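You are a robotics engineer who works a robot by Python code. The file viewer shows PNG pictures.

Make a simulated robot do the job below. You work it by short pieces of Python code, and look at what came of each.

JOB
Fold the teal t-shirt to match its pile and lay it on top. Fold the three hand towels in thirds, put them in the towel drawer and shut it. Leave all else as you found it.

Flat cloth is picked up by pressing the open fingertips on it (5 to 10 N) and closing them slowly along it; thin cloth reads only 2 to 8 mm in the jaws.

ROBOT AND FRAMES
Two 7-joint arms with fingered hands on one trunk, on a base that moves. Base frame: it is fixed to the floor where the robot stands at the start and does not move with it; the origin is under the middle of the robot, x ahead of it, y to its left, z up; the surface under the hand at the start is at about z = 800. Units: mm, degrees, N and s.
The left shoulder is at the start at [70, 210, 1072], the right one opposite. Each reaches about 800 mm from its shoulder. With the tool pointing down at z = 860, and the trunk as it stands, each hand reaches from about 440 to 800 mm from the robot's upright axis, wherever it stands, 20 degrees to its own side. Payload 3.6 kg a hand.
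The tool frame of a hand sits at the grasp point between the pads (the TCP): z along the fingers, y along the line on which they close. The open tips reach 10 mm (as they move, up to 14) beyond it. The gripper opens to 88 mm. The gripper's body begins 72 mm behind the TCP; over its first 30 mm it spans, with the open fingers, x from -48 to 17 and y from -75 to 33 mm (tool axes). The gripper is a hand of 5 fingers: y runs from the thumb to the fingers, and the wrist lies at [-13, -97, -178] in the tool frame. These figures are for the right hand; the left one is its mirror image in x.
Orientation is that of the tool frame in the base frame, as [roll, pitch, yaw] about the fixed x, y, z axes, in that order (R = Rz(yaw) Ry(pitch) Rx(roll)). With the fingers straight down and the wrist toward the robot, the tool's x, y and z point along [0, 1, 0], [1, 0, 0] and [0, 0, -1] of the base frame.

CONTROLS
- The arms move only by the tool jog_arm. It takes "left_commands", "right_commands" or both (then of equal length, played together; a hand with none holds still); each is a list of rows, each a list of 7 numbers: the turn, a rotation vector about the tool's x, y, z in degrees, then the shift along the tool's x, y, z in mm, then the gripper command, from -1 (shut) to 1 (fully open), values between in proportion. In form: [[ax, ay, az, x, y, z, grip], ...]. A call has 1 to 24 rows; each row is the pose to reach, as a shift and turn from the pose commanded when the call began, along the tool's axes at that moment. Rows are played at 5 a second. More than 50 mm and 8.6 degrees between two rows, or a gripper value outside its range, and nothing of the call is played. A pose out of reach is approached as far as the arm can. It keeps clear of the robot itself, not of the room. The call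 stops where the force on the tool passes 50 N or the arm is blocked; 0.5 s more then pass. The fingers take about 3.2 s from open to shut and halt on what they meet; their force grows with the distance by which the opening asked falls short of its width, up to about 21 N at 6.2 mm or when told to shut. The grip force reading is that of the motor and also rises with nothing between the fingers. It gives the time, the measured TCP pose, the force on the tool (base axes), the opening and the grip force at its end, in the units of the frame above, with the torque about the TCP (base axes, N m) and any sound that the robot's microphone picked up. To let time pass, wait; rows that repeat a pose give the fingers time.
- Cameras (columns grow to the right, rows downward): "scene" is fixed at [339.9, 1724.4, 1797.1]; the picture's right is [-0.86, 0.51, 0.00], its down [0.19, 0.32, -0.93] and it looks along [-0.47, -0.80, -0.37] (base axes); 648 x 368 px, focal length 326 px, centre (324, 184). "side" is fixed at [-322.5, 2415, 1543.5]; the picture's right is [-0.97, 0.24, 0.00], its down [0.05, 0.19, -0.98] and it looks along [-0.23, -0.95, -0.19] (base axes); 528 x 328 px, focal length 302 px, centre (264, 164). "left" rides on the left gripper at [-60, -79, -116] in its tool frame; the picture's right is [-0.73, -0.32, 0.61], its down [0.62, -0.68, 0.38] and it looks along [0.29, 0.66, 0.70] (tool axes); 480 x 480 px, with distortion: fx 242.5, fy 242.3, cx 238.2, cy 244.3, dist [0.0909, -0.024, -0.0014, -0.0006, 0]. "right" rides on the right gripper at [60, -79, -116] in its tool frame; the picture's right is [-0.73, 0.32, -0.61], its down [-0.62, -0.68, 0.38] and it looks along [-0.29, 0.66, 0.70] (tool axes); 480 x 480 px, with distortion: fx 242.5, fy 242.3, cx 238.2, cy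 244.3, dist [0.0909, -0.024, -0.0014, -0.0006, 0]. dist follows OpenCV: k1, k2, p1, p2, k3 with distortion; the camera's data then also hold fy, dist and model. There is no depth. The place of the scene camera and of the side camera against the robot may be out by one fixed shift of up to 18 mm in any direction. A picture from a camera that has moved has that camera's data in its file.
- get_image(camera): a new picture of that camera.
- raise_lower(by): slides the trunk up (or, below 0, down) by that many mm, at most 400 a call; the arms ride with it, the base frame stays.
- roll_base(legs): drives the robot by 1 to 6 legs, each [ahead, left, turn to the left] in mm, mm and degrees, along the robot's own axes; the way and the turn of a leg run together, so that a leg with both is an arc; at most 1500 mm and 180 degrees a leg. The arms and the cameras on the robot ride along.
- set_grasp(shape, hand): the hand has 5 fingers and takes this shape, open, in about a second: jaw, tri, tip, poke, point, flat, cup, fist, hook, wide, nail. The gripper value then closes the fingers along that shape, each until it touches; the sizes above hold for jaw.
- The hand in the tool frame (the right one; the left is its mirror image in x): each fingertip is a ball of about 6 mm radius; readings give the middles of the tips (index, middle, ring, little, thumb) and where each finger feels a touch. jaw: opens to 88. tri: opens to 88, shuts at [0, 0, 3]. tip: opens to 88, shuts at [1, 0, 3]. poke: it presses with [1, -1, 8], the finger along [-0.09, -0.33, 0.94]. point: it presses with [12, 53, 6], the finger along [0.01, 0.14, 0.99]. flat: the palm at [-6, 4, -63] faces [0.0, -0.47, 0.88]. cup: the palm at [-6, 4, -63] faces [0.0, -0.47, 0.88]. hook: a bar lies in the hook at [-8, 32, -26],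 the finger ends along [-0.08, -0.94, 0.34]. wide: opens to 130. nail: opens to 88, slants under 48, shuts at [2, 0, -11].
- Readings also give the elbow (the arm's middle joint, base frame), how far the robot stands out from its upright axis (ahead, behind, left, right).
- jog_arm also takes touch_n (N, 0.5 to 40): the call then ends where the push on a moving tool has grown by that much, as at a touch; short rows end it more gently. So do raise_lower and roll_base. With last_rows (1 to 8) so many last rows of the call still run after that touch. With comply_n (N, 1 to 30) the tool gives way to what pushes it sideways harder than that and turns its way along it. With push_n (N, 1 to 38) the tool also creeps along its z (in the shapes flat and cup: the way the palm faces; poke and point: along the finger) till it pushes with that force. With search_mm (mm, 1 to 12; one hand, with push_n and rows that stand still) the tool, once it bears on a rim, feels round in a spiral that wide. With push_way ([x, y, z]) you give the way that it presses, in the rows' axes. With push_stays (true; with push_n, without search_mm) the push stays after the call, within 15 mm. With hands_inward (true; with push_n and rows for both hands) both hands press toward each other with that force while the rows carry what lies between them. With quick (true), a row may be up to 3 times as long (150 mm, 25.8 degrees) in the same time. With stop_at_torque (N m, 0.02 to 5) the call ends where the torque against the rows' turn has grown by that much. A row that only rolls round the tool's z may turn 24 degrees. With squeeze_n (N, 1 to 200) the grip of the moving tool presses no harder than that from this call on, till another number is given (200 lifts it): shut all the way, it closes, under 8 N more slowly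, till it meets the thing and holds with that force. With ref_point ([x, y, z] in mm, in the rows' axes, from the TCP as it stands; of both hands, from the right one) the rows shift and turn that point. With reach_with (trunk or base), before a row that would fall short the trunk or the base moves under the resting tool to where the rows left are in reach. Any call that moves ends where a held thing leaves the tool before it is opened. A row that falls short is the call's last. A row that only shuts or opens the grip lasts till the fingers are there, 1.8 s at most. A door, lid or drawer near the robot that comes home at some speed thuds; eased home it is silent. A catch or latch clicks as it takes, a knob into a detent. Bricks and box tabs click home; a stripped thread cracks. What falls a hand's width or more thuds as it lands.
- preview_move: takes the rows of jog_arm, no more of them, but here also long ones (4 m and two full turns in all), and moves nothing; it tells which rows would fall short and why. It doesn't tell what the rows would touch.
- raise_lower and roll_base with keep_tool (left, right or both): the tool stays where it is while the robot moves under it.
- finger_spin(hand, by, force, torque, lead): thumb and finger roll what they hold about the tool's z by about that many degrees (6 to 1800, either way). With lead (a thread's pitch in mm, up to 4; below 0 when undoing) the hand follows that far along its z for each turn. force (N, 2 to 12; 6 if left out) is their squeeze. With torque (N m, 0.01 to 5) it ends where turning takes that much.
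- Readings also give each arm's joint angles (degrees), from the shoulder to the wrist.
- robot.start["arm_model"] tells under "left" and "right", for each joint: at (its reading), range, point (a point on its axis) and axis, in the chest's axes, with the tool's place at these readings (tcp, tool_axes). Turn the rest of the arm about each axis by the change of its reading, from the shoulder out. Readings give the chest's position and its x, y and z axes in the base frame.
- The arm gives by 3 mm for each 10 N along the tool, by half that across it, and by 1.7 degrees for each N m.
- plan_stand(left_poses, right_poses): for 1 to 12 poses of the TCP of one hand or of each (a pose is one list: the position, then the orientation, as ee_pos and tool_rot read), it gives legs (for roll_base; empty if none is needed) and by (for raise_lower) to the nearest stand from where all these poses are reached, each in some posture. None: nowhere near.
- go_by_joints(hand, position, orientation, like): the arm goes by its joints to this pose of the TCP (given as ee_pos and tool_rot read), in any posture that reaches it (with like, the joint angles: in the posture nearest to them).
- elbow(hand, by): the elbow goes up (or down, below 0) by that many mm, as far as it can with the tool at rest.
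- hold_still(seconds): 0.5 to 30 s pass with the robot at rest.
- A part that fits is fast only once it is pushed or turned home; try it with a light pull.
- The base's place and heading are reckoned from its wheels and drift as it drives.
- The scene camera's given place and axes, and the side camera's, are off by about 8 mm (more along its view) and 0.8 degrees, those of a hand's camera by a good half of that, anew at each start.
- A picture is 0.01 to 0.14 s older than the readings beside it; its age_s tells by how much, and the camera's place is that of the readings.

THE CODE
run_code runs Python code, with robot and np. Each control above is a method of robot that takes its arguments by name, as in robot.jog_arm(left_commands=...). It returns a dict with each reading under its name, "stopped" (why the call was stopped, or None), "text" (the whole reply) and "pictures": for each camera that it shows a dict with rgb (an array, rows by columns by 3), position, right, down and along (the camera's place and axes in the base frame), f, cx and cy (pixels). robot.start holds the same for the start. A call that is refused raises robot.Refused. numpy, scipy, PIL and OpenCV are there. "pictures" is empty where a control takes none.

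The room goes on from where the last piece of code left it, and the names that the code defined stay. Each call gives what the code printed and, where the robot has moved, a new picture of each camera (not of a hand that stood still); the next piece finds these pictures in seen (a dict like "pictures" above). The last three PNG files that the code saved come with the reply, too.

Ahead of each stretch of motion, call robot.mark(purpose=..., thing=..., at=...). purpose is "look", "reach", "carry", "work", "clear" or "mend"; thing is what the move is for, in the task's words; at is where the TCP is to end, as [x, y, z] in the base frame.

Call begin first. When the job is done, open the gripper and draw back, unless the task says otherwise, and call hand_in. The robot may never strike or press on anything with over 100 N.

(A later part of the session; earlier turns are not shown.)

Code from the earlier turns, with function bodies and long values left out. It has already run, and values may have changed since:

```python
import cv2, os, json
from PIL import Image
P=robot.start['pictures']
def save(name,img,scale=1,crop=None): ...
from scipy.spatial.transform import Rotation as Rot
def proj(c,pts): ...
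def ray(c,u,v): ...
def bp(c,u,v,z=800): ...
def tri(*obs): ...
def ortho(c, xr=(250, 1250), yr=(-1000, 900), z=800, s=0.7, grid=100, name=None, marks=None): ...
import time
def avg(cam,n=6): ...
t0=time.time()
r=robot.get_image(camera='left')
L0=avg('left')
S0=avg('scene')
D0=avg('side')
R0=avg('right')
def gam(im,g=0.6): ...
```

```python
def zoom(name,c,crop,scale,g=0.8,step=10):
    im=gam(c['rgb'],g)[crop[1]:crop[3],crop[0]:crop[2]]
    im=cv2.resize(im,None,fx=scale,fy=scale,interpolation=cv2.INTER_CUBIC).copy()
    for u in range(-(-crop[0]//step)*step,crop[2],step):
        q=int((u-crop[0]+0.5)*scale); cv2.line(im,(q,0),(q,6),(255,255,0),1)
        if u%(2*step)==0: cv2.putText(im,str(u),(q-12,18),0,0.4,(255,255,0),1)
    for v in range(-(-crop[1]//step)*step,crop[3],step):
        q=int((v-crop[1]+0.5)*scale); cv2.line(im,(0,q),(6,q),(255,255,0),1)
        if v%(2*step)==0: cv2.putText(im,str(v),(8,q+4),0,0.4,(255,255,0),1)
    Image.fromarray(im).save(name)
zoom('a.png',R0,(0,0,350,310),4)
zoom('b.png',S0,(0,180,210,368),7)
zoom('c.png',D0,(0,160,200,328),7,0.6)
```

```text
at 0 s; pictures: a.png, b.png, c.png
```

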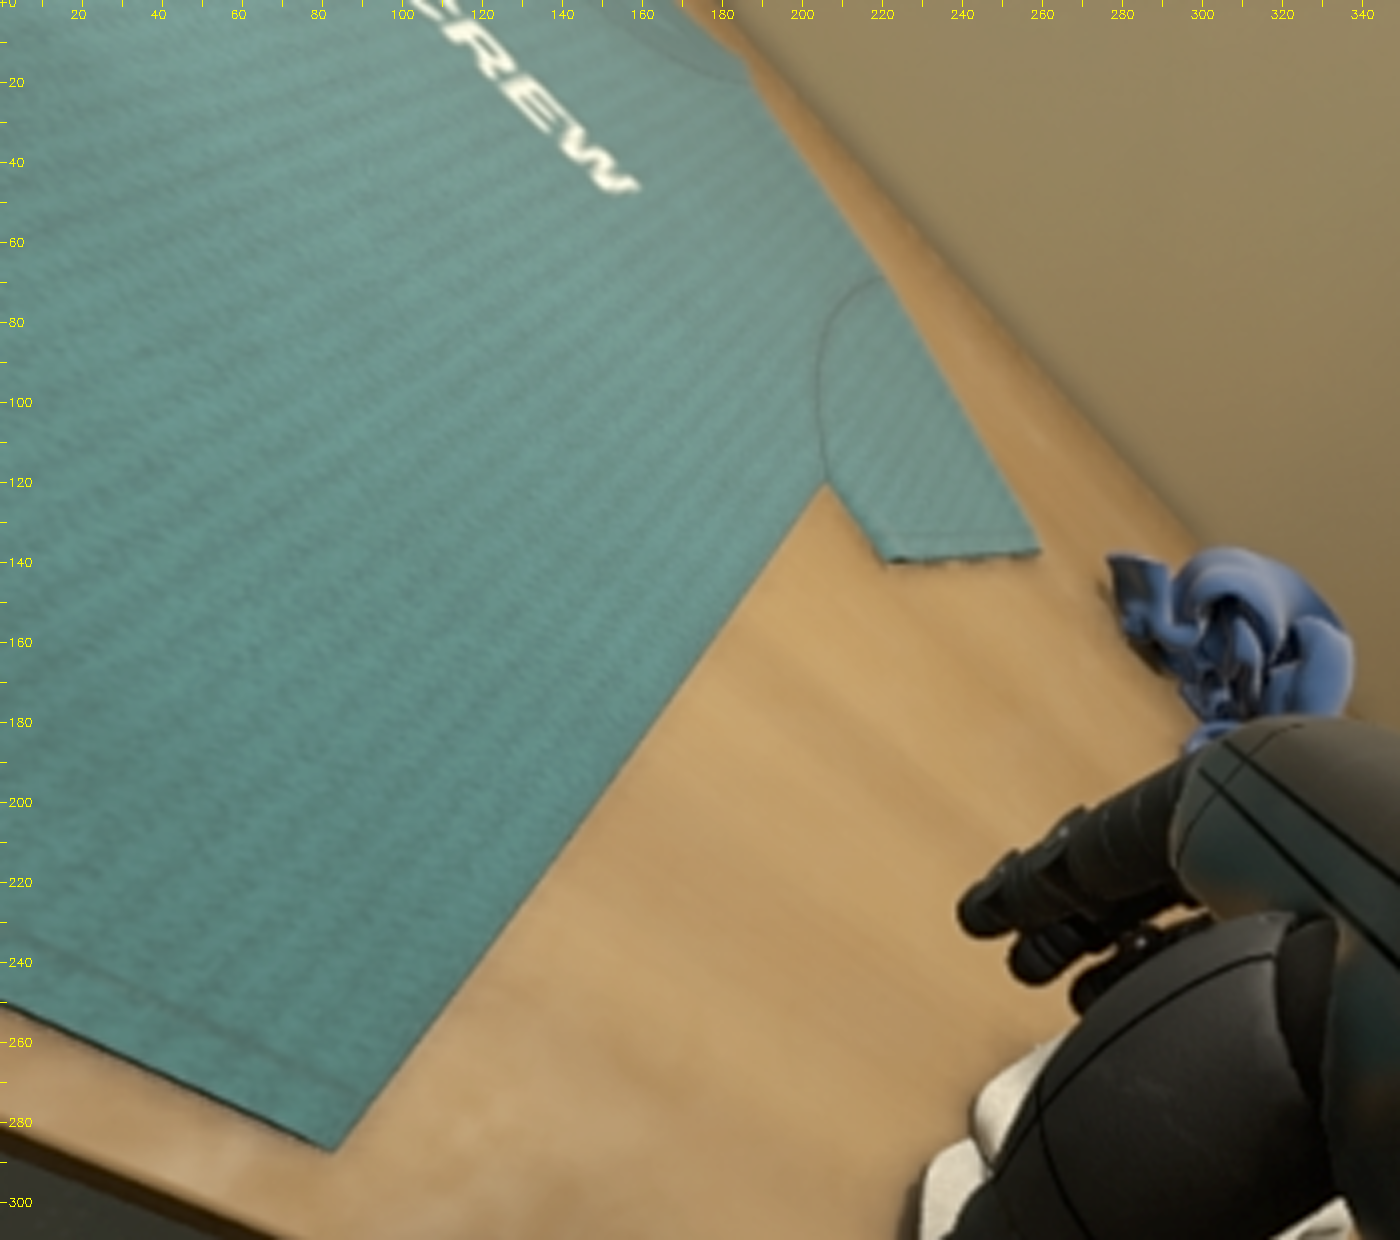

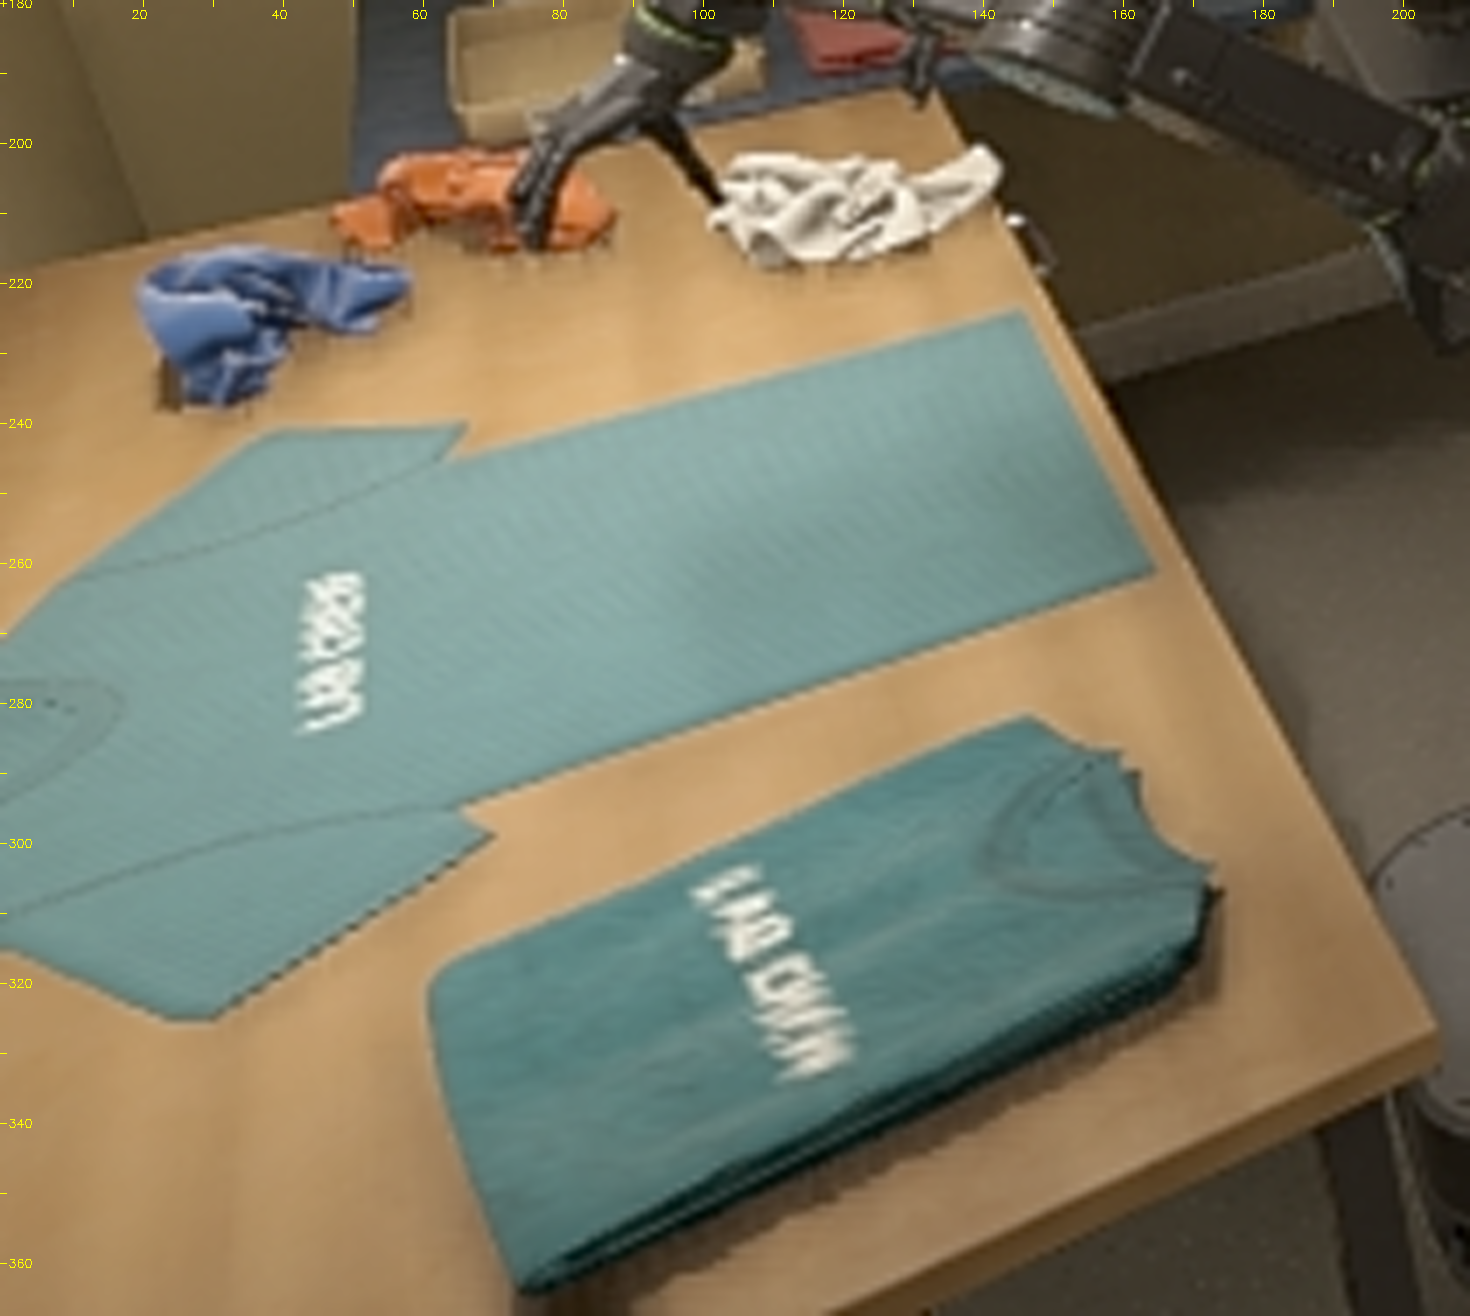

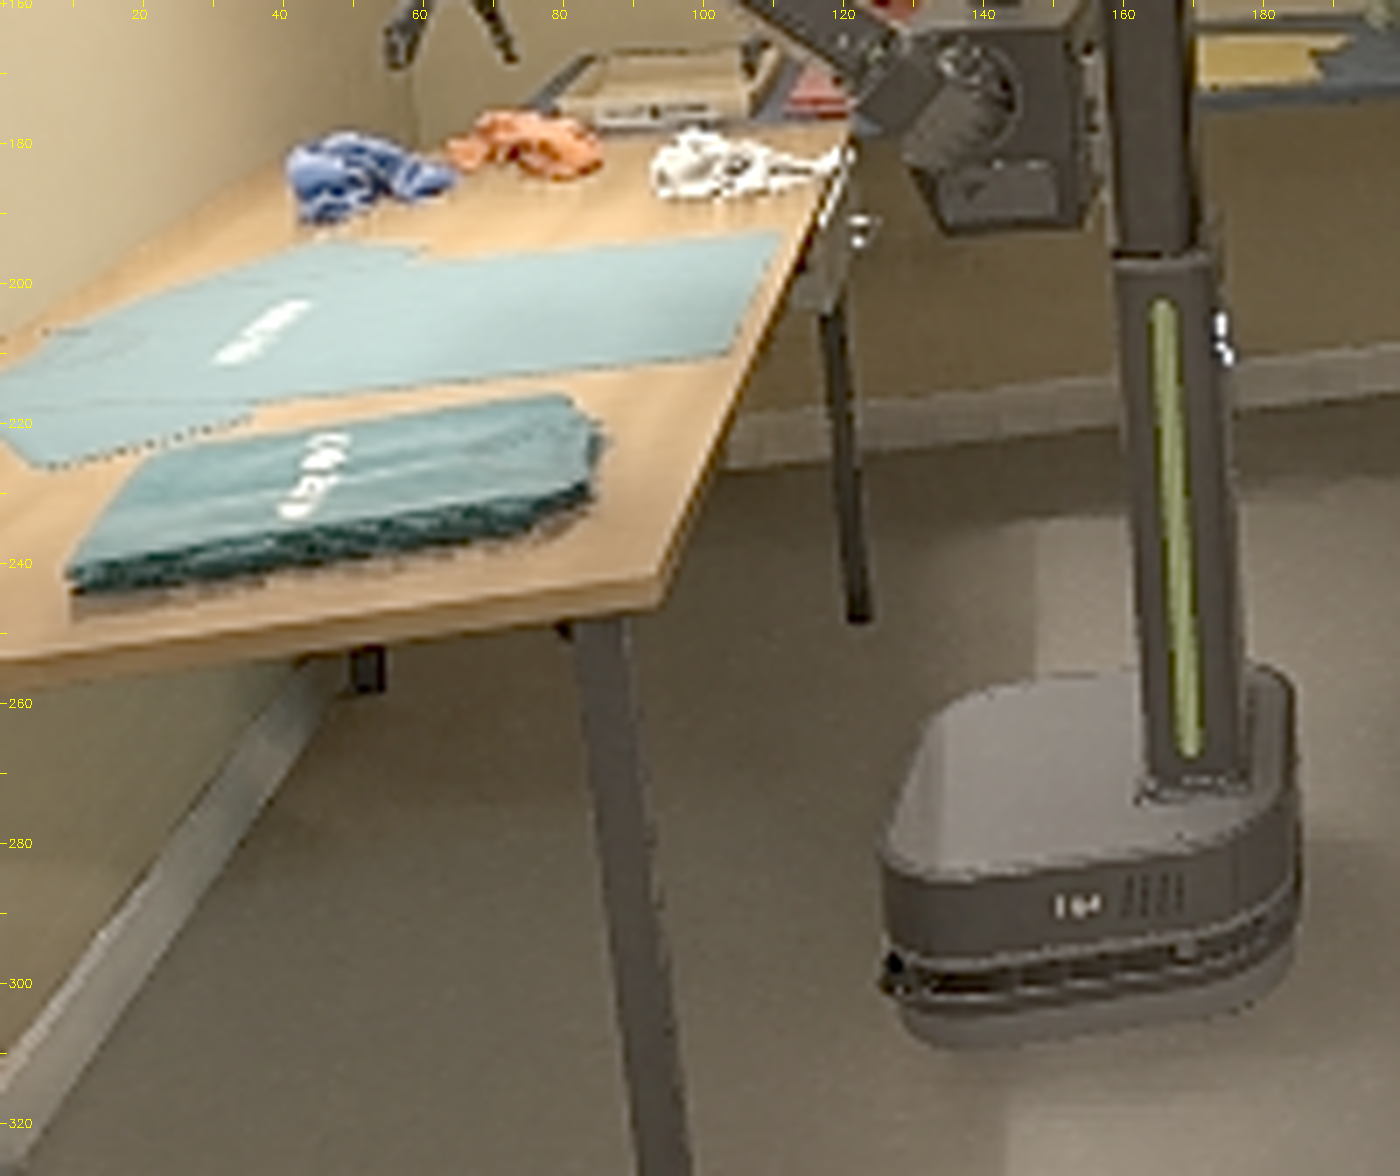

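```python
from scipy.optimize import least_squares
def px(x,y,off,s): return ((x+0.5)/s-0.5+off[0],(y+0.5)/s-0.5+off[1])
obs={'L':{k:px(*v,(80,20),4) for k,v in dict(colR=(808,513),colL=(645,697),shR=(1043,355),tipR=(1535,66),pitR=(1531,388),pitL=(655,1197),Wtr=(1080,610),Lbl=(803,940)).items()},
 'R':{k:px(*v,(0,0),4) for k,v in dict(colR=(747,60),shR=(882,275),tipR=(1042,551),lowR=(886,561),pitR=(826,482),hemR=(333,1151),Wtr=(641,186)).items()},
 'S':{k:px(*v,(0,180),7) for k,v in dict(tipR=(268,430),lowR=(470,422),pitR=(443,459),hemR=(1022,310),hemL=(1156,570),pitL=(457,803),lowL=(497,833),tipL=(195,1028),shR=(68,580),tFL=(1437,1022),tFR=(932,84)).items()},
 'D':{k:px(*v,(0,160),7) for k,v in dict(hemR=(785,231),hemL=(730,351),tipL=(42,470),lowL=(258,417),tipR=(325,241),lowR=(432,248),tFL=(657,572),tFR=(850,122)).items()}}
obs['R']['tFR']=px(797,917,(0,0),2)
cams={'L':L0,'R':R0,'S':S0,'D':D0}
def corr(c,p):
    c=dict(c);M=np.stack([c['right'],c['down'],c['along']],1)
    c['position']=c['position']+M@p[:3];M=M@Rot.from_rotvec(np.radians(p[3:6])).as_matrix()
    c['right'],c['down'],c['along']=M.T;return c
names=['col','sh','tip','low','pit','hem']
def model(p):
    x0,y0,th,z=p[:4];a=np.array([np.cos(th),np.sin(th)]);b=np.array([-a[1],a[0]]);pts={}
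    for i,n in enumerate(names):
        u,v=p[4+2*i:6+2*i]
        pts[n+'L']=np.r_[np.array([x0,y0])+u*a+v*b,z];pts[n+'R']=np.r_[np.array([x0,y0])+u*a-v*b,z]
    for i,n in enumerate(['Wtr','Lbl','tFL','tFR']): pts[n]=np.r_[p[16+2*i:18+2*i],z-(3 if n[0]=='t' else 0)]
    return pts
def res(p):
    pts=model(p);r=[p[14]*10,(p[3]-803)/5]
    for i,k in enumerate('LRSD'):
        e=p[24+6*i:30+6*i];c=corr(cams[k],e)
        sp,sr=(3,0.35) if k in'LR' else (12,0.6)
        r+=list(e[:3]/sp)+list(e[3:]/sr)
        for n,uv in obs[k].items(): r+=list((proj(c,pts[n])-uv)/0.7)
    # finger tips of the left hand in the fixed cameras
    T=Rot.from_euler('xyz',robot.start['left_tool_rot'],degrees=True).as_matrix();tp=np.array(robot.start['left_ee_pos'])
    th=tp+T@np.array([0.3,-49.9,1.0])
    r+=list((proj(corr(D0,p[42:48]),th)-px(510,55,(0,160),7))/0.8)
    T=Rot.from_euler('xyz',robot.start['right_tool_rot'],degrees=True).as_matrix();tp=np.array(robot.start['right_ee_pos'])
    th=tp+T@np.array([0.3,-49.9,1.0])
    r+=list((proj(corr(S0,p[36:42]),th)-px(920,98,(0,180),7))/1.0)
    return np.array(r)
p0=np.r_[360,-140,0.11,803,700,80,680,210,600,370,450,310,430,245,0,245,860,-180,810,15,250,640,430,-1000,np.zeros(24)]
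s=least_squares(res,p0);p=s.x
np.set_printoptions(precision=1,suppress=True,linewidth=160)
print(s.cost,p[:2],np.degrees(p[2]),p[3]);print(dict(zip(names,p[4:16].reshape(-1,2).round())));print(p[24:].reshape(4,6).round(2).tolist());print(s.fun.round(1))
SH=model(p);print({k:v.round() for k,v in SH.items()})
CE=dict(zip(['left','right','scene','side'],p[24:].reshape(4,6)))
Sc=corr(S0,CE['scene']);Dc=corr(D0,CE['side']);Lc=corr(L0,CE['left']);Rc=corr(R0,CE['right'])
```

```text
152.79124551075213 [ 343.4 -137.6] 6.092951589977939 803.3494926695485
{'col': array([695.,  78.]), 'sh': array([630., 208.]), 'tip': array([526., 379.]), 'low': array([390., 295.]), 'pit': array([410., 249.]), 'hem': array([ -0., 250.])}
[[1.77, 5.69, -3.55, -0.11, 0.43, 1.12], [-3.4, 9.35, -9.01, -0.17, 0.11, 0.28], [16.38, -7.04, -7.24, -0.88, 0.44, 0.48], [-4.02, 1.85, 1.57, 0.31, -0.13, -0.06]]
[-0.   0.1  0.6  1.9 -1.2 -0.3  1.2  3.2  0.8 -0.9 -0.1 -0.4  0.8  0.5 -0.2 -0.5  0.6  1.1 -0.8  0.5 -0.7  0.1 -0.   0.  -1.1  3.1 -3.  -0.5  0.3  0.8 -0.5
 -0.7  0.5 -0.3  1.6 -0.4 -0.2  0.5  0.2 -0.9 -0.4  0.7 -0.4  1.1 -0.4  0.4  1.4 -0.6 -0.6 -1.5  0.7  0.8 -1.5  1.6  0.1  1.  -0.4  0.2 -2.2 -1.2 -2.  -0.1
 -0.9  0.6 -0.8  0.1  1.4 -1.6 -0.4  1.5 -0.2  0.  -2.2 -0.2 -0.3  0.2  0.1  0.5 -0.2 -0.1  0.3 -0.6 -0.9  0.8  0.8 -0.5  0.4 -0.1 -0.3 -0.   0.3  0.1  0.3
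  0.4  0.4  0.3 -1.7 -0.3 14.2 -3.1]
{'colL': array([1027.,   14.,  803.]), 'colR': array([1043., -141.,  803.]), 'shL': array([948., 136., 803.]), 'shR': array([ 992., -278.,  803.]), 'tipL': array([826., 295., 803.]), 'tipR': array([ 907., -458.,  803.]), 'lowL': array([700., 197., 803.]), 'lowR': array([ 763., -389.,  803.]), 'pitL': array([725., 153., 803.]), 'pitR': array([ 778., -341.,  803.]), 'hemL': array([317., 111., 803.]), 'hemR': array([ 370., -386.,  803.]), 'Wtr': array([ 840., -189.,  803.]), 'Lbl': array([790.,  13., 803.]), 'tFL': array([231., 656., 800.]), 'tFR': array([ 415., -997.,  800.])}
at 0 s; pictures: none, as the robot has not moved
```

```python
def res(p):
    pts=model(p);r=[p[14]*10,(p[3]-803)/8]
    for i,k in enumerate('LRSD'):
        e=p[24+6*i:30+6*i];c=corr(cams[k],e)
        sp,sr=(3,0.35) if k in'LR' else (12,0.6)
        r+=list(e[:3]/sp)+list(e[3:]/sr)
        for n,uv in obs[k].items(): r+=list((proj(c,pts[n])-uv)/0.8)
    T=Rot.from_euler('xyz',robot.start['left_tool_rot'],degrees=True).as_matrix();tp=np.array(robot.start['left_ee_pos'])
    r+=list((proj(corr(D0,p[42:48]),tp+T@np.array([0.3,-49.9,1.0]))-px(510,55,(0,160),7))/0.8)
    r+=list((proj(corr(S0,p[36:42]),tp+T@np.array([10,50,3.0]))-px(535,243,(0,180),7))/1.5)
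    r+=list((proj(corr(L0,p[24:30]),tp+T@np.array([-5.2,49.1,1.7]))-px(578,875,(80,20),4))/1.5)
    T=Rot.from_euler('xyz',robot.start['right_tool_rot'],degrees=True).as_matrix();tp=np.array(robot.start['right_ee_pos'])
    r+=list((proj(corr(S0,p[36:42]),tp+T@np.array([-5,50,3.0]))-px(920,98,(0,180),7))/1.5)
    r+=list((proj(corr(R0,p[30:36]),tp+T@np.array([5.2,48.6,2.6]))-px(984,912,(0,0),4))/1.5)
    return np.array(r)
s=least_squares(res,p0);p=s.x
print(s.cost,p[:2],np.degrees(p[2]),p[3]);print(dict(zip(names,p[4:16].reshape(-1,2).round())));print(p[24:].reshape(4,6).round(2).tolist());print(s.fun.round(1))
SH=model(p);print({k:v.round() for k,v in SH.items()})
CE=dict(zip(['left','right','scene','side'],p[24:].reshape(4,6)))
Sc=corr(S0,CE['scene']);Dc=corr(D0,CE['side']);Lc=corr(L0,CE['left']);Rc=corr(R0,CE['right'])
sp=lambda x,y:px(x,y,(0,180),7); dp=lambda x,y:px(x,y,(0,160),7)
print('pile far right',tri((Sc,*sp(432,975)),(Lc,*px(533,230,(80,340),6))))
print('pile far left',tri((Sc,*sp(520,1275)),(Dc,*dp(68,570))))
print('pile near right',tri((Sc,*sp(1030,715)),(Dc,*dp(570,395))))
for n,q in dict(fr=(428,975),fl=(520,1278),nr=(1030,713),nl=(1195,925),cr=(1120,750),cl=(1215,865)).items(): print(n,bp(Sc,*sp(*q),835))
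print('leg FL',tri((Sc,*sp(1350,1130)),(Dc,*dp(605,620))),'leg FR',bp(Dc,*dp(860,622),0),'leg BR',bp(Dc,*dp(368,692),0))
s5=lambda x,y:px(x,y,(0,130),5); d6=lambda x,y:px(x,y,(0,120),6)
print('column top of outer, front-left',tri((Sc,*s5(1185,492)),(Dc,*d6(958,465))))
print('column top of outer, rear-left',tri((Sc,*s5(1268,483)),(Dc,*d6(1035,462))))
print('chest bottom front-left',tri((Sc,*s5(1033,497)),(Dc,*d6(808,438))))
print('base top front-left',tri((Sc,*s5(1010,1030)),(Dc,*d6(770,985))))
ortho(Sc,z=835,xr=(250,800),yr=(200,700),s=1.6,grid=50,name='a.png');
ortho(Lc,z=803,xr=(400,1150),yr=(-550,700),s=1,grid=50,name='b.png',marks=list(SH.values()));
ortho(Rc,z=803,xr=(250,1150),yr=(-1100,0),s=1,grid=50,name='c.png',marks=list(SH.values()));
```

```text
13.592529751759628 [ 354.3 -144.5] 6.550818371877263 802.3388650232735
{'col': array([703.,  79.]), 'sh': array([636., 210.]), 'tip': array([530., 382.]), 'low': array([394., 296.]), 'pit': array([413., 250.]), 'hem': array([  0., 248.])}
[[1.98, -1.94, 1.04, 0.02, 0.07, 0.71], [2.15, 5.04, -0.37, 0.03, 0.48, 0.04], [1.93, -0.39, 1.72, -0.34, 0.04, -0.15], [0.05, -2.64, 1.99, 0.23, -0.4, -0.06]]
[ 0.  -0.1  0.7 -0.6  0.3  0.1  0.2  2.   0.8 -0.8 -0.1 -0.3  0.6  0.6 -0.3 -0.2  0.2  0.6 -0.4  0.1 -0.5  0.   0.   0.   0.7  1.7 -0.1  0.1  1.4  0.1 -0.4
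 -0.7  0.3 -0.   1.1  0.2 -0.1  0.2  0.4 -0.5 -0.1 -0.  -0.4  0.9  0.  -0.1  0.2 -0.   0.1 -0.6  0.1 -0.3 -0.8  0.6  0.8  0.5  0.5 -0.3  0.  -0.6  0.1  0.1
 -0.4  0.5 -0.5  0.1  0.8 -1.2 -0.8  0.5 -0.1  0.3  0.2 -0.2  0.  -0.2  0.2  0.4 -0.7 -0.1  0.1 -0.5 -0.5  0.5  0.4 -0.1  0.1  0.1 -0.6  0.  -0.3  0.2  0.2
 -0.3  0.4 -0.   0.1 -0.1  0.3 -0.4  0.2 -0.6  0.4  0.1 -0.1  0.6]
{'colL': array([1043.,   14.,  802.]), 'colR': array([1061., -143.,  802.]), 'shL': array([962., 137., 802.]), 'shR': array([1010., -281.,  802.]), 'tipL': array([837., 295., 802.]), 'tipR': array([ 924., -463.,  802.]), 'lowL': array([712., 195., 802.]), 'lowR': array([ 780., -394.,  802.]), 'pitL': array([736., 151., 802.]), 'pitR': array([ 793., -346.,  802.]), 'hemL': array([326., 102., 802.]), 'hemR': array([ 383., -391.,  802.]), 'Wtr': array([ 855., -192.,  802.]), 'Lbl': array([803.,  11., 802.]), 'tFL': array([241., 642., 799.]), 'tFR': array([  432., -1012.,   799.])}
pile far right (array([718.4, 358.4, 830.5]), [0.1491222790887544, 0.14912227908887632])
pile far left (array([655.5, 619. , 834. ]), [0.06189195749190237, 0.061891957491961386])
pile near right (array([415.6, 276.7, 829.3]), [0.20475546026389393, 0.20475546026351277])
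fr [718.7 363.5 835. ]
fl [654.9 622.  835. ]
nr [414.9 282.7 835. ]
nl [347.5 537.1 835. ]
cr [368.6 351.2 835. ]
cl [331.  491.1 835. ]
leg FL (array([289.4, 643.2, 756.3]), [6.949212389430955, 6.949212389430777]) leg FR [ 478.  -973.3    0. ] leg BR [1136.3 -901.1    0. ]
column top of outer, front-left (array([-61.9,  67.3, 865. ]), [2.418747867825361, 2.4187478678252976])
column top of outer, rear-left (array([-154.7,   87.5,  864.7]), [1.737738136100877, 1.7377381361008641])
chest bottom front-left (array([106. ,  99.9, 922.1]), [3.3709068845965215, 3.370906884596388])
base top front-left (array([219. ,  27.6, 158.4]), [8.265167747949395, 8.265167747949466])
at 0 s; pictures: a.png, b.png, c.png
```

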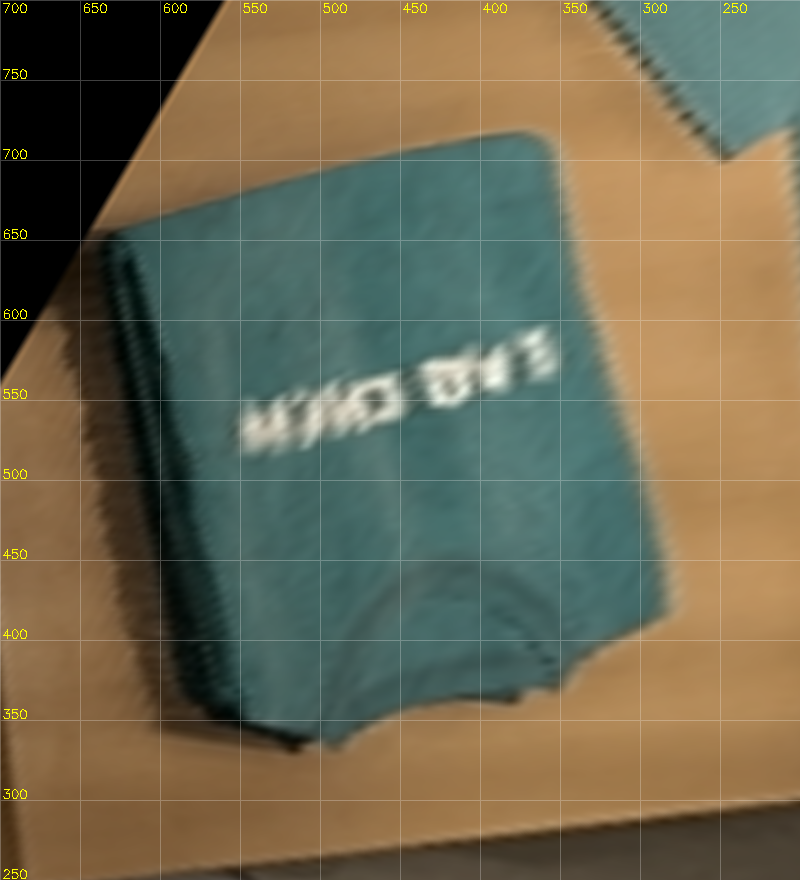

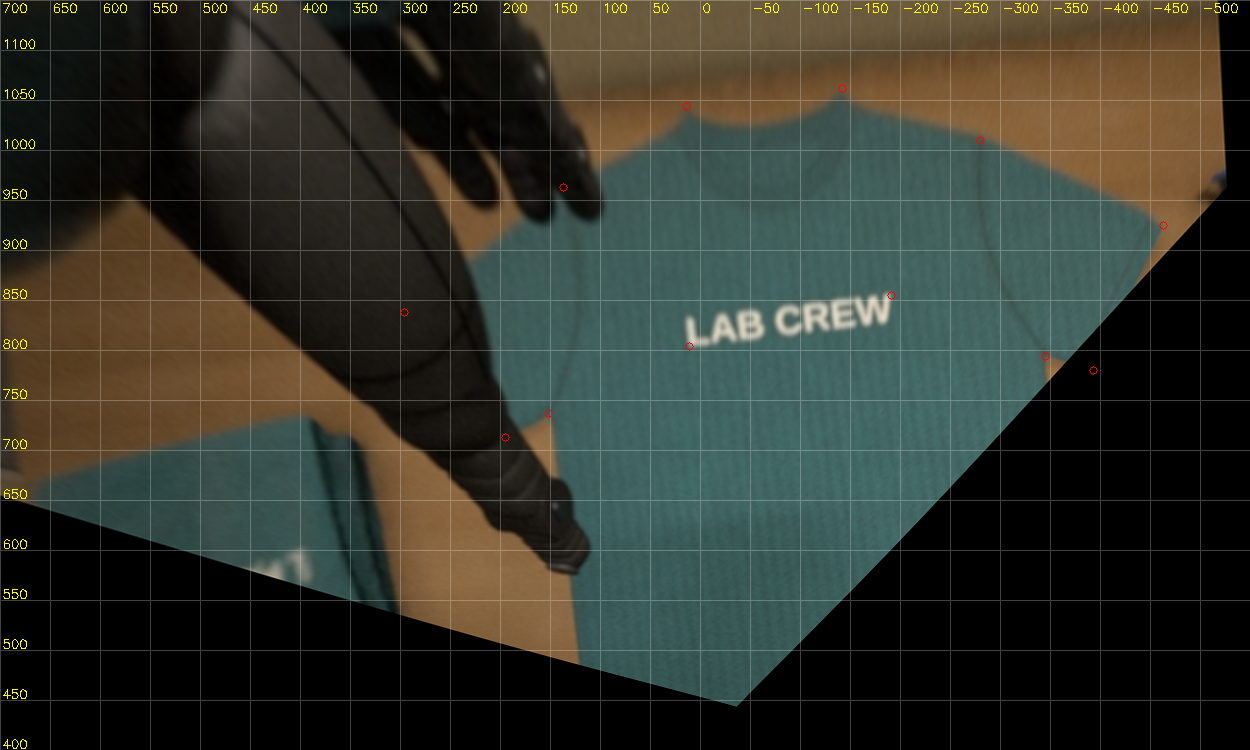

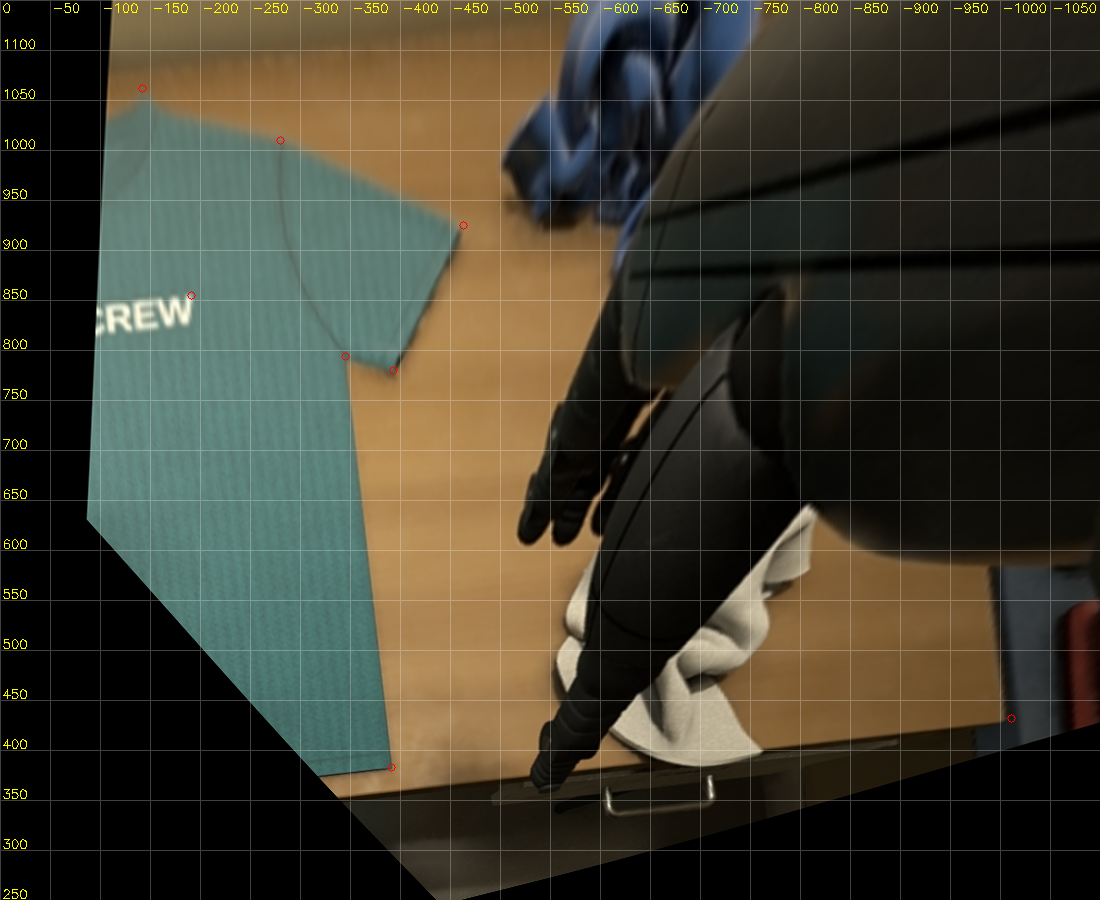

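```python
TH=np.radians(6.55);EU=np.array([np.cos(TH),np.sin(TH),0]);EV=np.array([-np.sin(TH),np.cos(TH),0]);EZ=np.array([0,0,1.])
def W(u,v,z): return u*EU+v*EV+z*EZ
def U(p): p=np.asarray(p,float);return np.stack([p@EU,p@EV,p[...,2]],-1)
print({k:U(v).round() for k,v in SH.items()})
def overlay(c,polys,crop,scale,name,g=0.6):
    im=gam(c['rgb'],g)[crop[1]:crop[3],crop[0]:crop[2]]
    im=cv2.resize(im,None,fx=scale,fy=scale,interpolation=cv2.INTER_CUBIC).copy()
    for pl in polys:
        uv=(proj(c,np.array(pl,float))-crop[:2]+0.5)*scale
        if len(uv)==1: cv2.circle(im,tuple(uv[0].astype(int)),4,(255,0,0),1)
        else: cv2.polylines(im,[uv.astype(np.int32)],False,(255,0,0),1)
    Image.fromarray(im).save(name)
def rect(x0,x1,y0,y1,z,f=lambda *a:np.array(a)): return [f(x0,y0,z),f(x1,y0,z),f(x1,y1,z),f(x0,y1,z),f(x0,y0,z)]
polys=[rect(-230,230,-230,230,200),rect(-230,230,-230,230,20),rect(-160,-60,-70,70,865),rect(-160,-60,-70,70,200),rect(312,1075,-1055,610,800,W),rect(345,385,540,580,760,W),rect(345,385,540,580,400,W),[W(1085,-1500,0),W(1085,600,0)],rect(-40,110,-100,100,922)]
overlay(Sc,polys,(0,130,320,368),4,'a.png');overlay(Dc,polys,(0,130,230,328),6,'b.png')
print('handle',U(tri((Sc,*sp(1017,220)),(Rc,*px(563,893,(0,0),2)))[0]),tri((Sc,*sp(1017,220)),(Rc,*px(563,893,(0,0),2)))[1],U(tri((Dc,*dp(858,240)),(Rc,*px(445,850,(0,0),2)))[0]),tri((Dc,*dp(858,240)),(Rc,*px(445,850,(0,0),2)))[1])
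zoom('c.png',R0,(130,320,420,480),5,0.5)
```

```text
{'colL': array([1038., -105.,  802.]), 'colR': array([1038., -263.,  802.]), 'shL': array([971.,  26., 802.]), 'shR': array([ 971., -394.,  802.]), 'tipL': array([865., 198., 802.]), 'tipR': array([ 865., -566.,  802.]), 'lowL': array([730., 112., 802.]), 'lowR': array([ 730., -480.,  802.]), 'pitL': array([749.,  66., 802.]), 'pitR': array([ 749., -434.,  802.]), 'hemL': array([335.,  64., 802.]), 'hemR': array([ 335., -432.,  802.]), 'Wtr': array([ 827., -288.,  802.]), 'Lbl': array([799., -81., 802.]), 'tFL': array([313., 611., 799.]), 'tFR': array([  313., -1054.,   799.])}
handle [ 277.6 -856.8  699.5] [5.359815869394608, 5.359815869394594] [ 277.7 -715.7  703.3] [6.815899695615939, 6.815899695615909]
at 0 s; pictures: a.png, b.png, c.png
```

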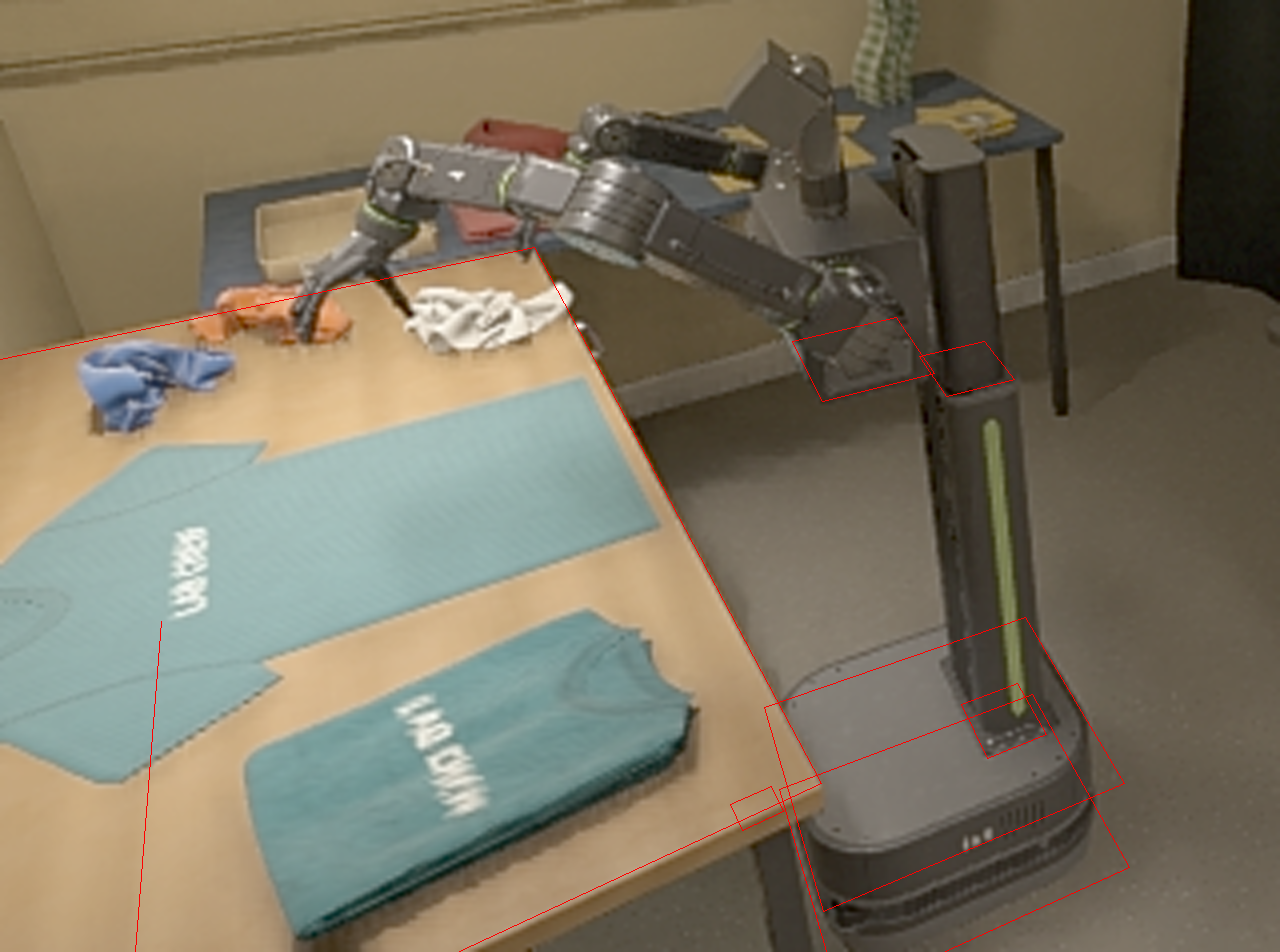

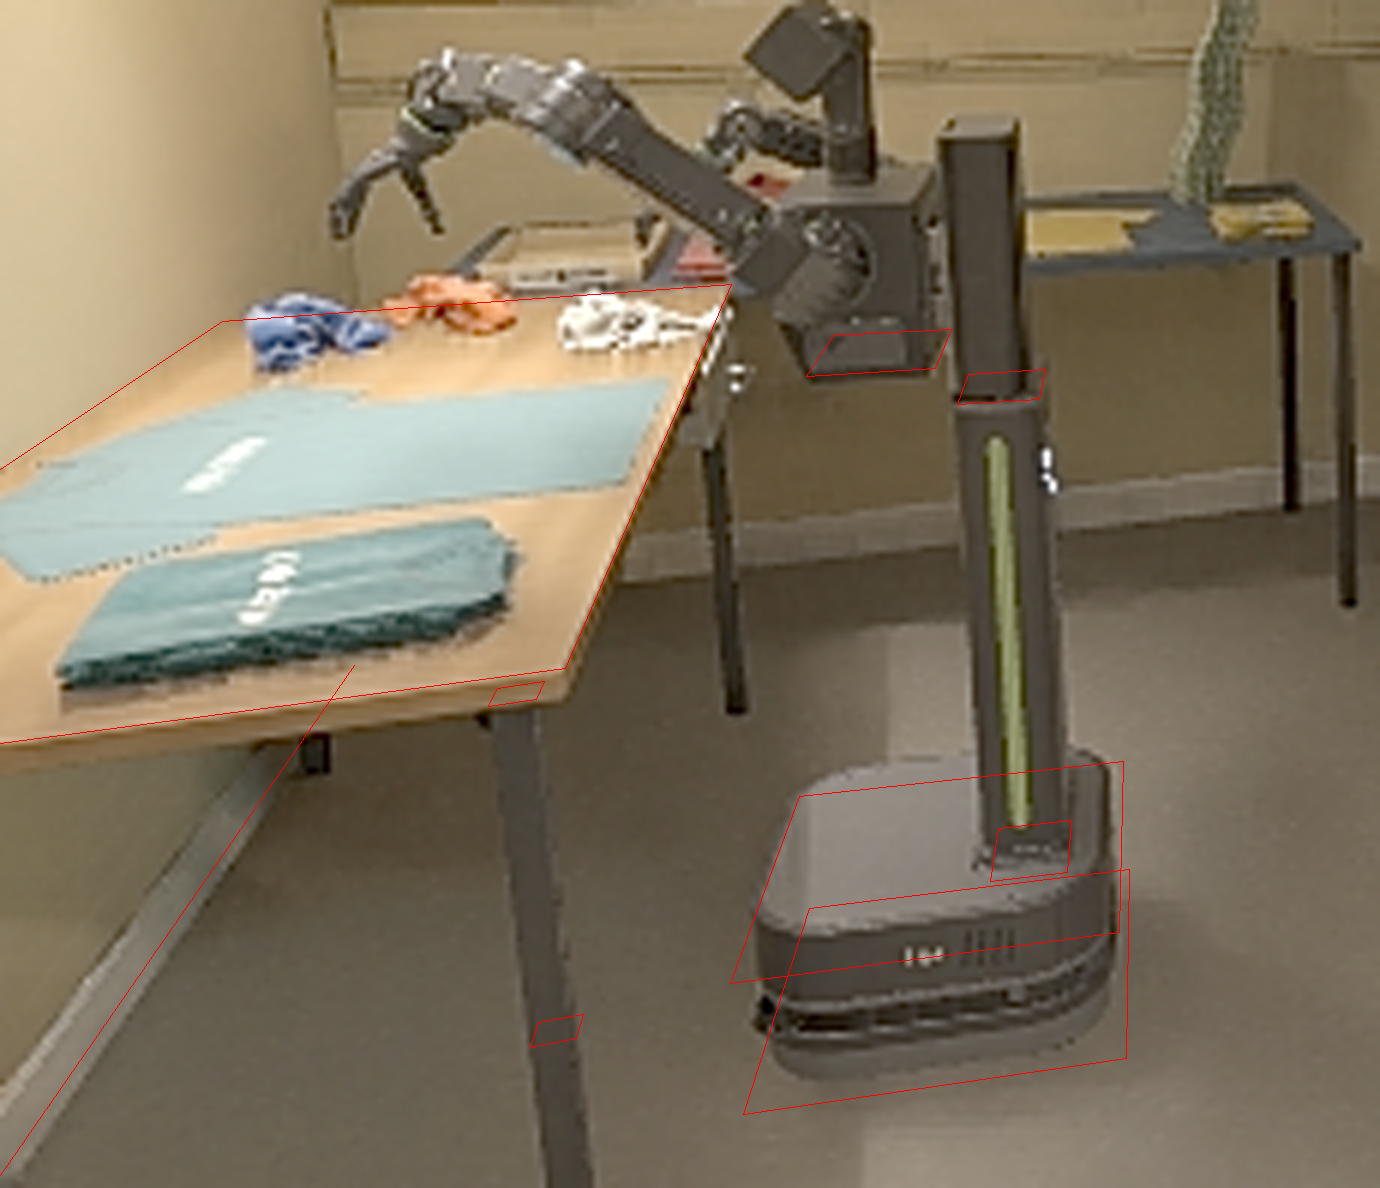

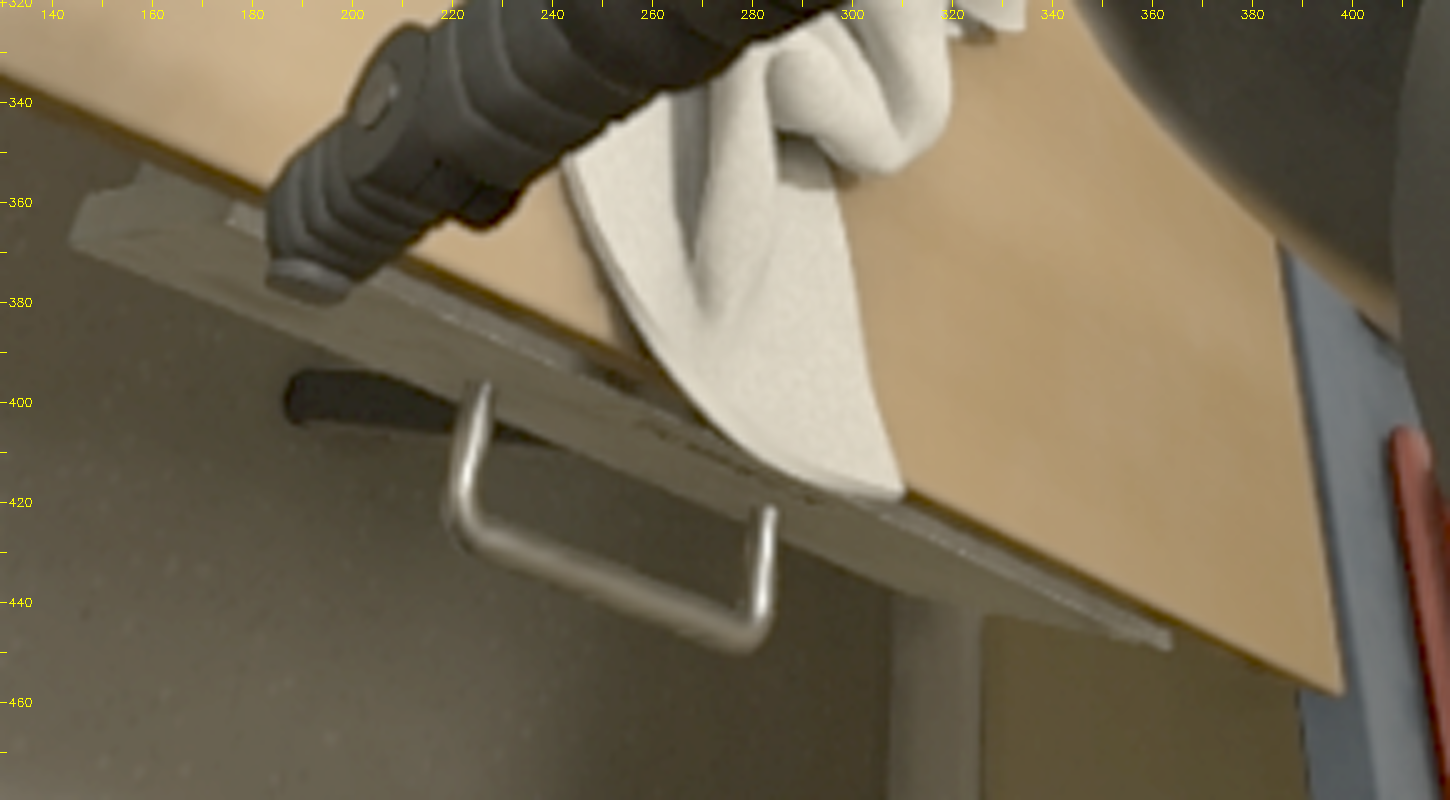

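```python
AM=robot.start['arm_model']
def rod(a,t):
    K=np.array([[0,-a[2],a[1]],[a[2],0,-a[0]],[-a[1],a[0],0]]);return np.eye(3)+np.sin(t)*K+(1-np.cos(t))*K@K
ARM={}
for h in('left','right'):
    m=AM[h];ax=np.array(m['axis']);ax/=np.linalg.norm(ax,axis=1)[:,None]
    T=np.array(m['tool_axes']).T;u_,_,v_=np.linalg.svd(T)
    ARM[h]=dict(q0=np.array(m['at']),lim=np.array(m['range']),pt=np.array(m['point']),ax=ax,tcp=np.array(m['tcp']),R=u_@v_)
def fk(h,q):
    A=ARM[h];R=np.eye(3);t=np.zeros(3);P_=[];X=[]
    for i in range(7):
        P_.append(R@A['pt'][i]+t);X.append(R@A['ax'][i])
        Ri=rod(A['ax'][i],np.radians(q[i]-A['q0'][i]));t=R@(A['pt'][i]-Ri@A['pt'][i])+t;R=R@Ri
    return R@A['tcp']+t,R@A['R'],np.array(P_),np.array(X)
def ik(h,p,R,q,marg=2,it=60):
    A=ARM[h];lo=A['lim'][:,0]+marg;hi=A['lim'][:,1]-marg;q=np.clip(np.array(q,float),lo,hi)
    for k in range(it):
        pp,RR,P_,X=fk(h,q);e=np.r_[p-pp,200*Rot.from_matrix(R@RR.T).as_rotvec()]
        if np.linalg.norm(e)<0.5:break
        J=np.vstack([np.cross(X,pp-P_).T,200*X.T]);free=np.ones(7,bool)
        for _ in range(3):
            Jf=J*free;dq=np.degrees(Jf.T@np.linalg.solve(Jf@Jf.T+100*np.eye(6),e))
            bad=((q<=lo+1e-6)&(dq<0))|((q>=hi-1e-6)&(dq>0))
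            if not bad.any():break
            free&=~bad
        m=np.abs(dq).max()
        if m>15:dq*=15/m
        q=np.clip(q+dq,lo,hi)
    return q,np.linalg.norm(e)
def Rz(d): return Rot.from_euler('z',d,degrees=True).as_matrix()
RD=np.array([[0,1,0],[1,0,0],[0,0,-1.]]).T
def Rtool(yaw,roll=0,pitch=0):
    # yaw: direction of tool y in the table frame; roll about tool y; pitch about tool x
    return Rz(yaw+np.degrees(TH))@RD@Rot.from_euler('y',roll,degrees=True).as_matrix()@Rot.from_euler('x',pitch,degrees=True).as_matrix()
def tochest(stand,p,R):
    ub,vb,th,zc=stand;M=Rz(th+np.degrees(TH));return M.T@(p-W(ub,vb,zc)),M.T@R
SEED={'left':[[132.9,5.9,-115.8,71.6,104.4,-68.3,61.7],[57,72,-84,121,-86,-70,-14],[60,60,-80,70,60,-50,10],[100,40,-100,60,90,-50,30]],'right':[[-57.3,72.3,84.3,121.5,85.9,-78,14],[60,60,80,70,-60,-50,-10],[130,10,115,70,-104,-68,-60],[100,40,100,60,-90,-50,-30]]}
def reach(h,stand,p,R,seeds=None):
    pc,Rc_=tochest(stand,p,R);best=None
    for s_ in (seeds or SEED[h]):
        q,e=ik(h,pc,Rc_,s_)
        if best is None or e<best[1]:best=(q,e)
        if e<1:break
    return best
def colclear(stand):
    ub,vb,th,zc=stand;M=Rz(th)[:2,:2];c=np.array([[x,y] for x in(-160,-110,-60) for y in(-70,70)])@M.T+[ub,vb]
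    d=312-c[:,0].max()
    dh=np.hypot(np.maximum(0,270-c[:,0]),np.maximum(0,np.abs(c[:,1]+786)-76)).min()
    return round(d),round(dh)
for h in ARM:
    print(h,fk(h,ARM[h]['q0'])[0], fk(h,np.zeros(7))[2].round(),fk(h,np.zeros(7))[3].round(2).tolist(),fk(h,np.zeros(7))[0])
t0=time.time()
for th in (45,55,65,75,90):
  for dv in (280,330,380,430):
    ub=312-30-max((np.array([[x,y] for x in(-160,-60) for y in(-70,70)])@Rz(th)[:2,:2].T)[:,0])
    st=(ub,-318-dv,th,1030)
    a=reach('right',st,W(975,-318,808),Rtool(90));a2=reach('right',st,W(975,-318,808),Rtool(70));b=reach('left',st,W(365,-318,808),Rtool(90))
    print(th,dv,round(ub),colclear(st),round(a[1]),round(a2[1]),a2[0].round(),round(b[1]),b[0].round())
print(time.time()-t0)
```

```text
left [583.2 -22.1  36.8] [[  68.  144.    0.]
 [  68.  212.   -0.]
 [  68.  212.  -92.]
 [  98.  212. -307.]
 [  69.  211. -400.]
 [  69.  211. -598.]
 [  69.  211. -653.]] [[0.0, -1.0, 0.0], [1.0, 0.0, 0.0], [-0.0, 0.0, 1.0], [0.0, -1.0, 0.0], [-0.0, 0.0, 1.0], [0.0, -1.0, 0.0], [-0.0, 0.0, 1.0]] [  39.9  198.2 -798.5]
right [ 368.3 -455.6  -79.8] [[  68. -140.    0.]
 [  68. -208.    1.]
 [  68. -209.  -91.]
 [  98. -209. -306.]
 [  69. -209. -399.]
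 [  69. -209. -597.]
 [  69. -209. -652.]] [[0.0, -1.0, 0.0], [-1.0, 0.0, -0.0], [0.0, -0.0, -1.0], [-0.0, -1.0, 0.0], [0.0, -0.0, -1.0], [0.0, -1.0, 0.0], [0.0, -0.0, -1.0]] [  39.9 -197.  -797.8]
45 280 275 (30, 20) 0 0 [ 89. -11.  98.  52. -58. -70. -75.] 46 [ 144.  -16. -133.  142.  104.  -56.  170.]
45 330 275 (30, 0) 15 0 [ 83.  -6.  81.  34. -48. -67. -59.] 44 [ 139.   -1. -143.  142.   92.  -60.  163.]
45 380 275 (30, 0) 39 17 [ 84.   5.  50.   4. -25. -56. -41.] 34 [ 133.   22. -145.  142.   78.  -73.  154.]
45 430 275 (30, 0) 67 45 [ 84.   2.  45.   4. -20. -53. -37.] 17 [ 130.   42. -145.  142.   66.  -79.  141.]
55 280 259 (30, 17) 0 0 [ 86.  -1.  93.  60. -52. -77. -80.] 13 [ 126.   -2. -122.  142.   86.  -79.  170.]
55 330 259 (30, 0) 0 0 [ 82.   0.  84.  47. -46. -73. -68.] 8 [ 135.    1. -135.  142.   80.  -66.  164.]
55 380 259 (30, 0) 21 0 [ 82.   9.  74.  21. -43. -64. -51.] 0 [ 133.   12. -140.  141.   72.  -67.  157.]
55 430 259 (30, 0) 48 27 [ 84.  14.  71.   4. -44. -54. -41.] 0 [ 132.   19. -145.  136.   68.  -66.  147.]
65 280 244 (30, 9) 0 0 [-64. 113.  39.  64. 128. -36. -26.] 0 [ 136.  -13. -122.  136.   86.  -66.  164.]
65 330 244 (30, 0) 0 0 [ 84.  11.  90.  54. -49. -76. -75.] 0 [ 133.   -5. -129.  134.   80.  -65.  157.]
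65 380 244 (30, 0) 10 0 [ 81.  14.  80.  38. -42. -71. -62.] 0 [ 131.    1. -134.  130.   76.  -64.  149.]
65 430 244 (30, 0) 34 12 [ 84.  27.  71.   4. -43. -57. -44.] 0 [ 129.    7. -138.  124.   73.  -62.  140.]
75 280 230 (30, 1) 0 0 [-64.  93.  52.  65. 111. -45. -25.] 0 [ 136.  -19. -118.  127.   86.  -64.  155.]
75 330 230 (30, 0) 0 0 [-64. 105.  41.  57. 126. -40. -28.] 0 [ 133.  -14. -124.  124.   82.  -63.  148.]
75 380 230 (30, 0) 3 0 [ 80.  25.  84.  45. -42. -75. -68.] 0 [ 130.   -9. -129.  119.   79.  -61.  141.]
75 430 230 (30, 0) 25 0 [ 81.  36.  69.  14. -35. -63. -51.] 0 [ 127.   -5. -133.  113.   77.  -58.  132.]
90 280 212 (30, 0) 0 0 [-53.  70.  66.  60.  93. -62. -32.] 8 [ 118.  -21. -108.  116.   76.  -79.  139.]
90 330 212 (30, 0) 0 0 [-53.  79.  56.  53. 102. -55. -31.] 0 [ 122.  -21. -114.  110.   78.  -72.  134.]
90 380 212 (30, 0) 5 0 [-62.  92.  46.  43. 123. -48. -35.] 0 [ 125.  -21. -120.  104.   81.  -62.  127.]
90 430 212 (30, 0) 24 0 [ 74.  53.  75.  23. -30. -70. -59.] 0 [ 125.  -21. -126.   96.   83.  -55.  120.]
2.425100088119507
at 0 s; pictures: none, as the robot has not moved
```

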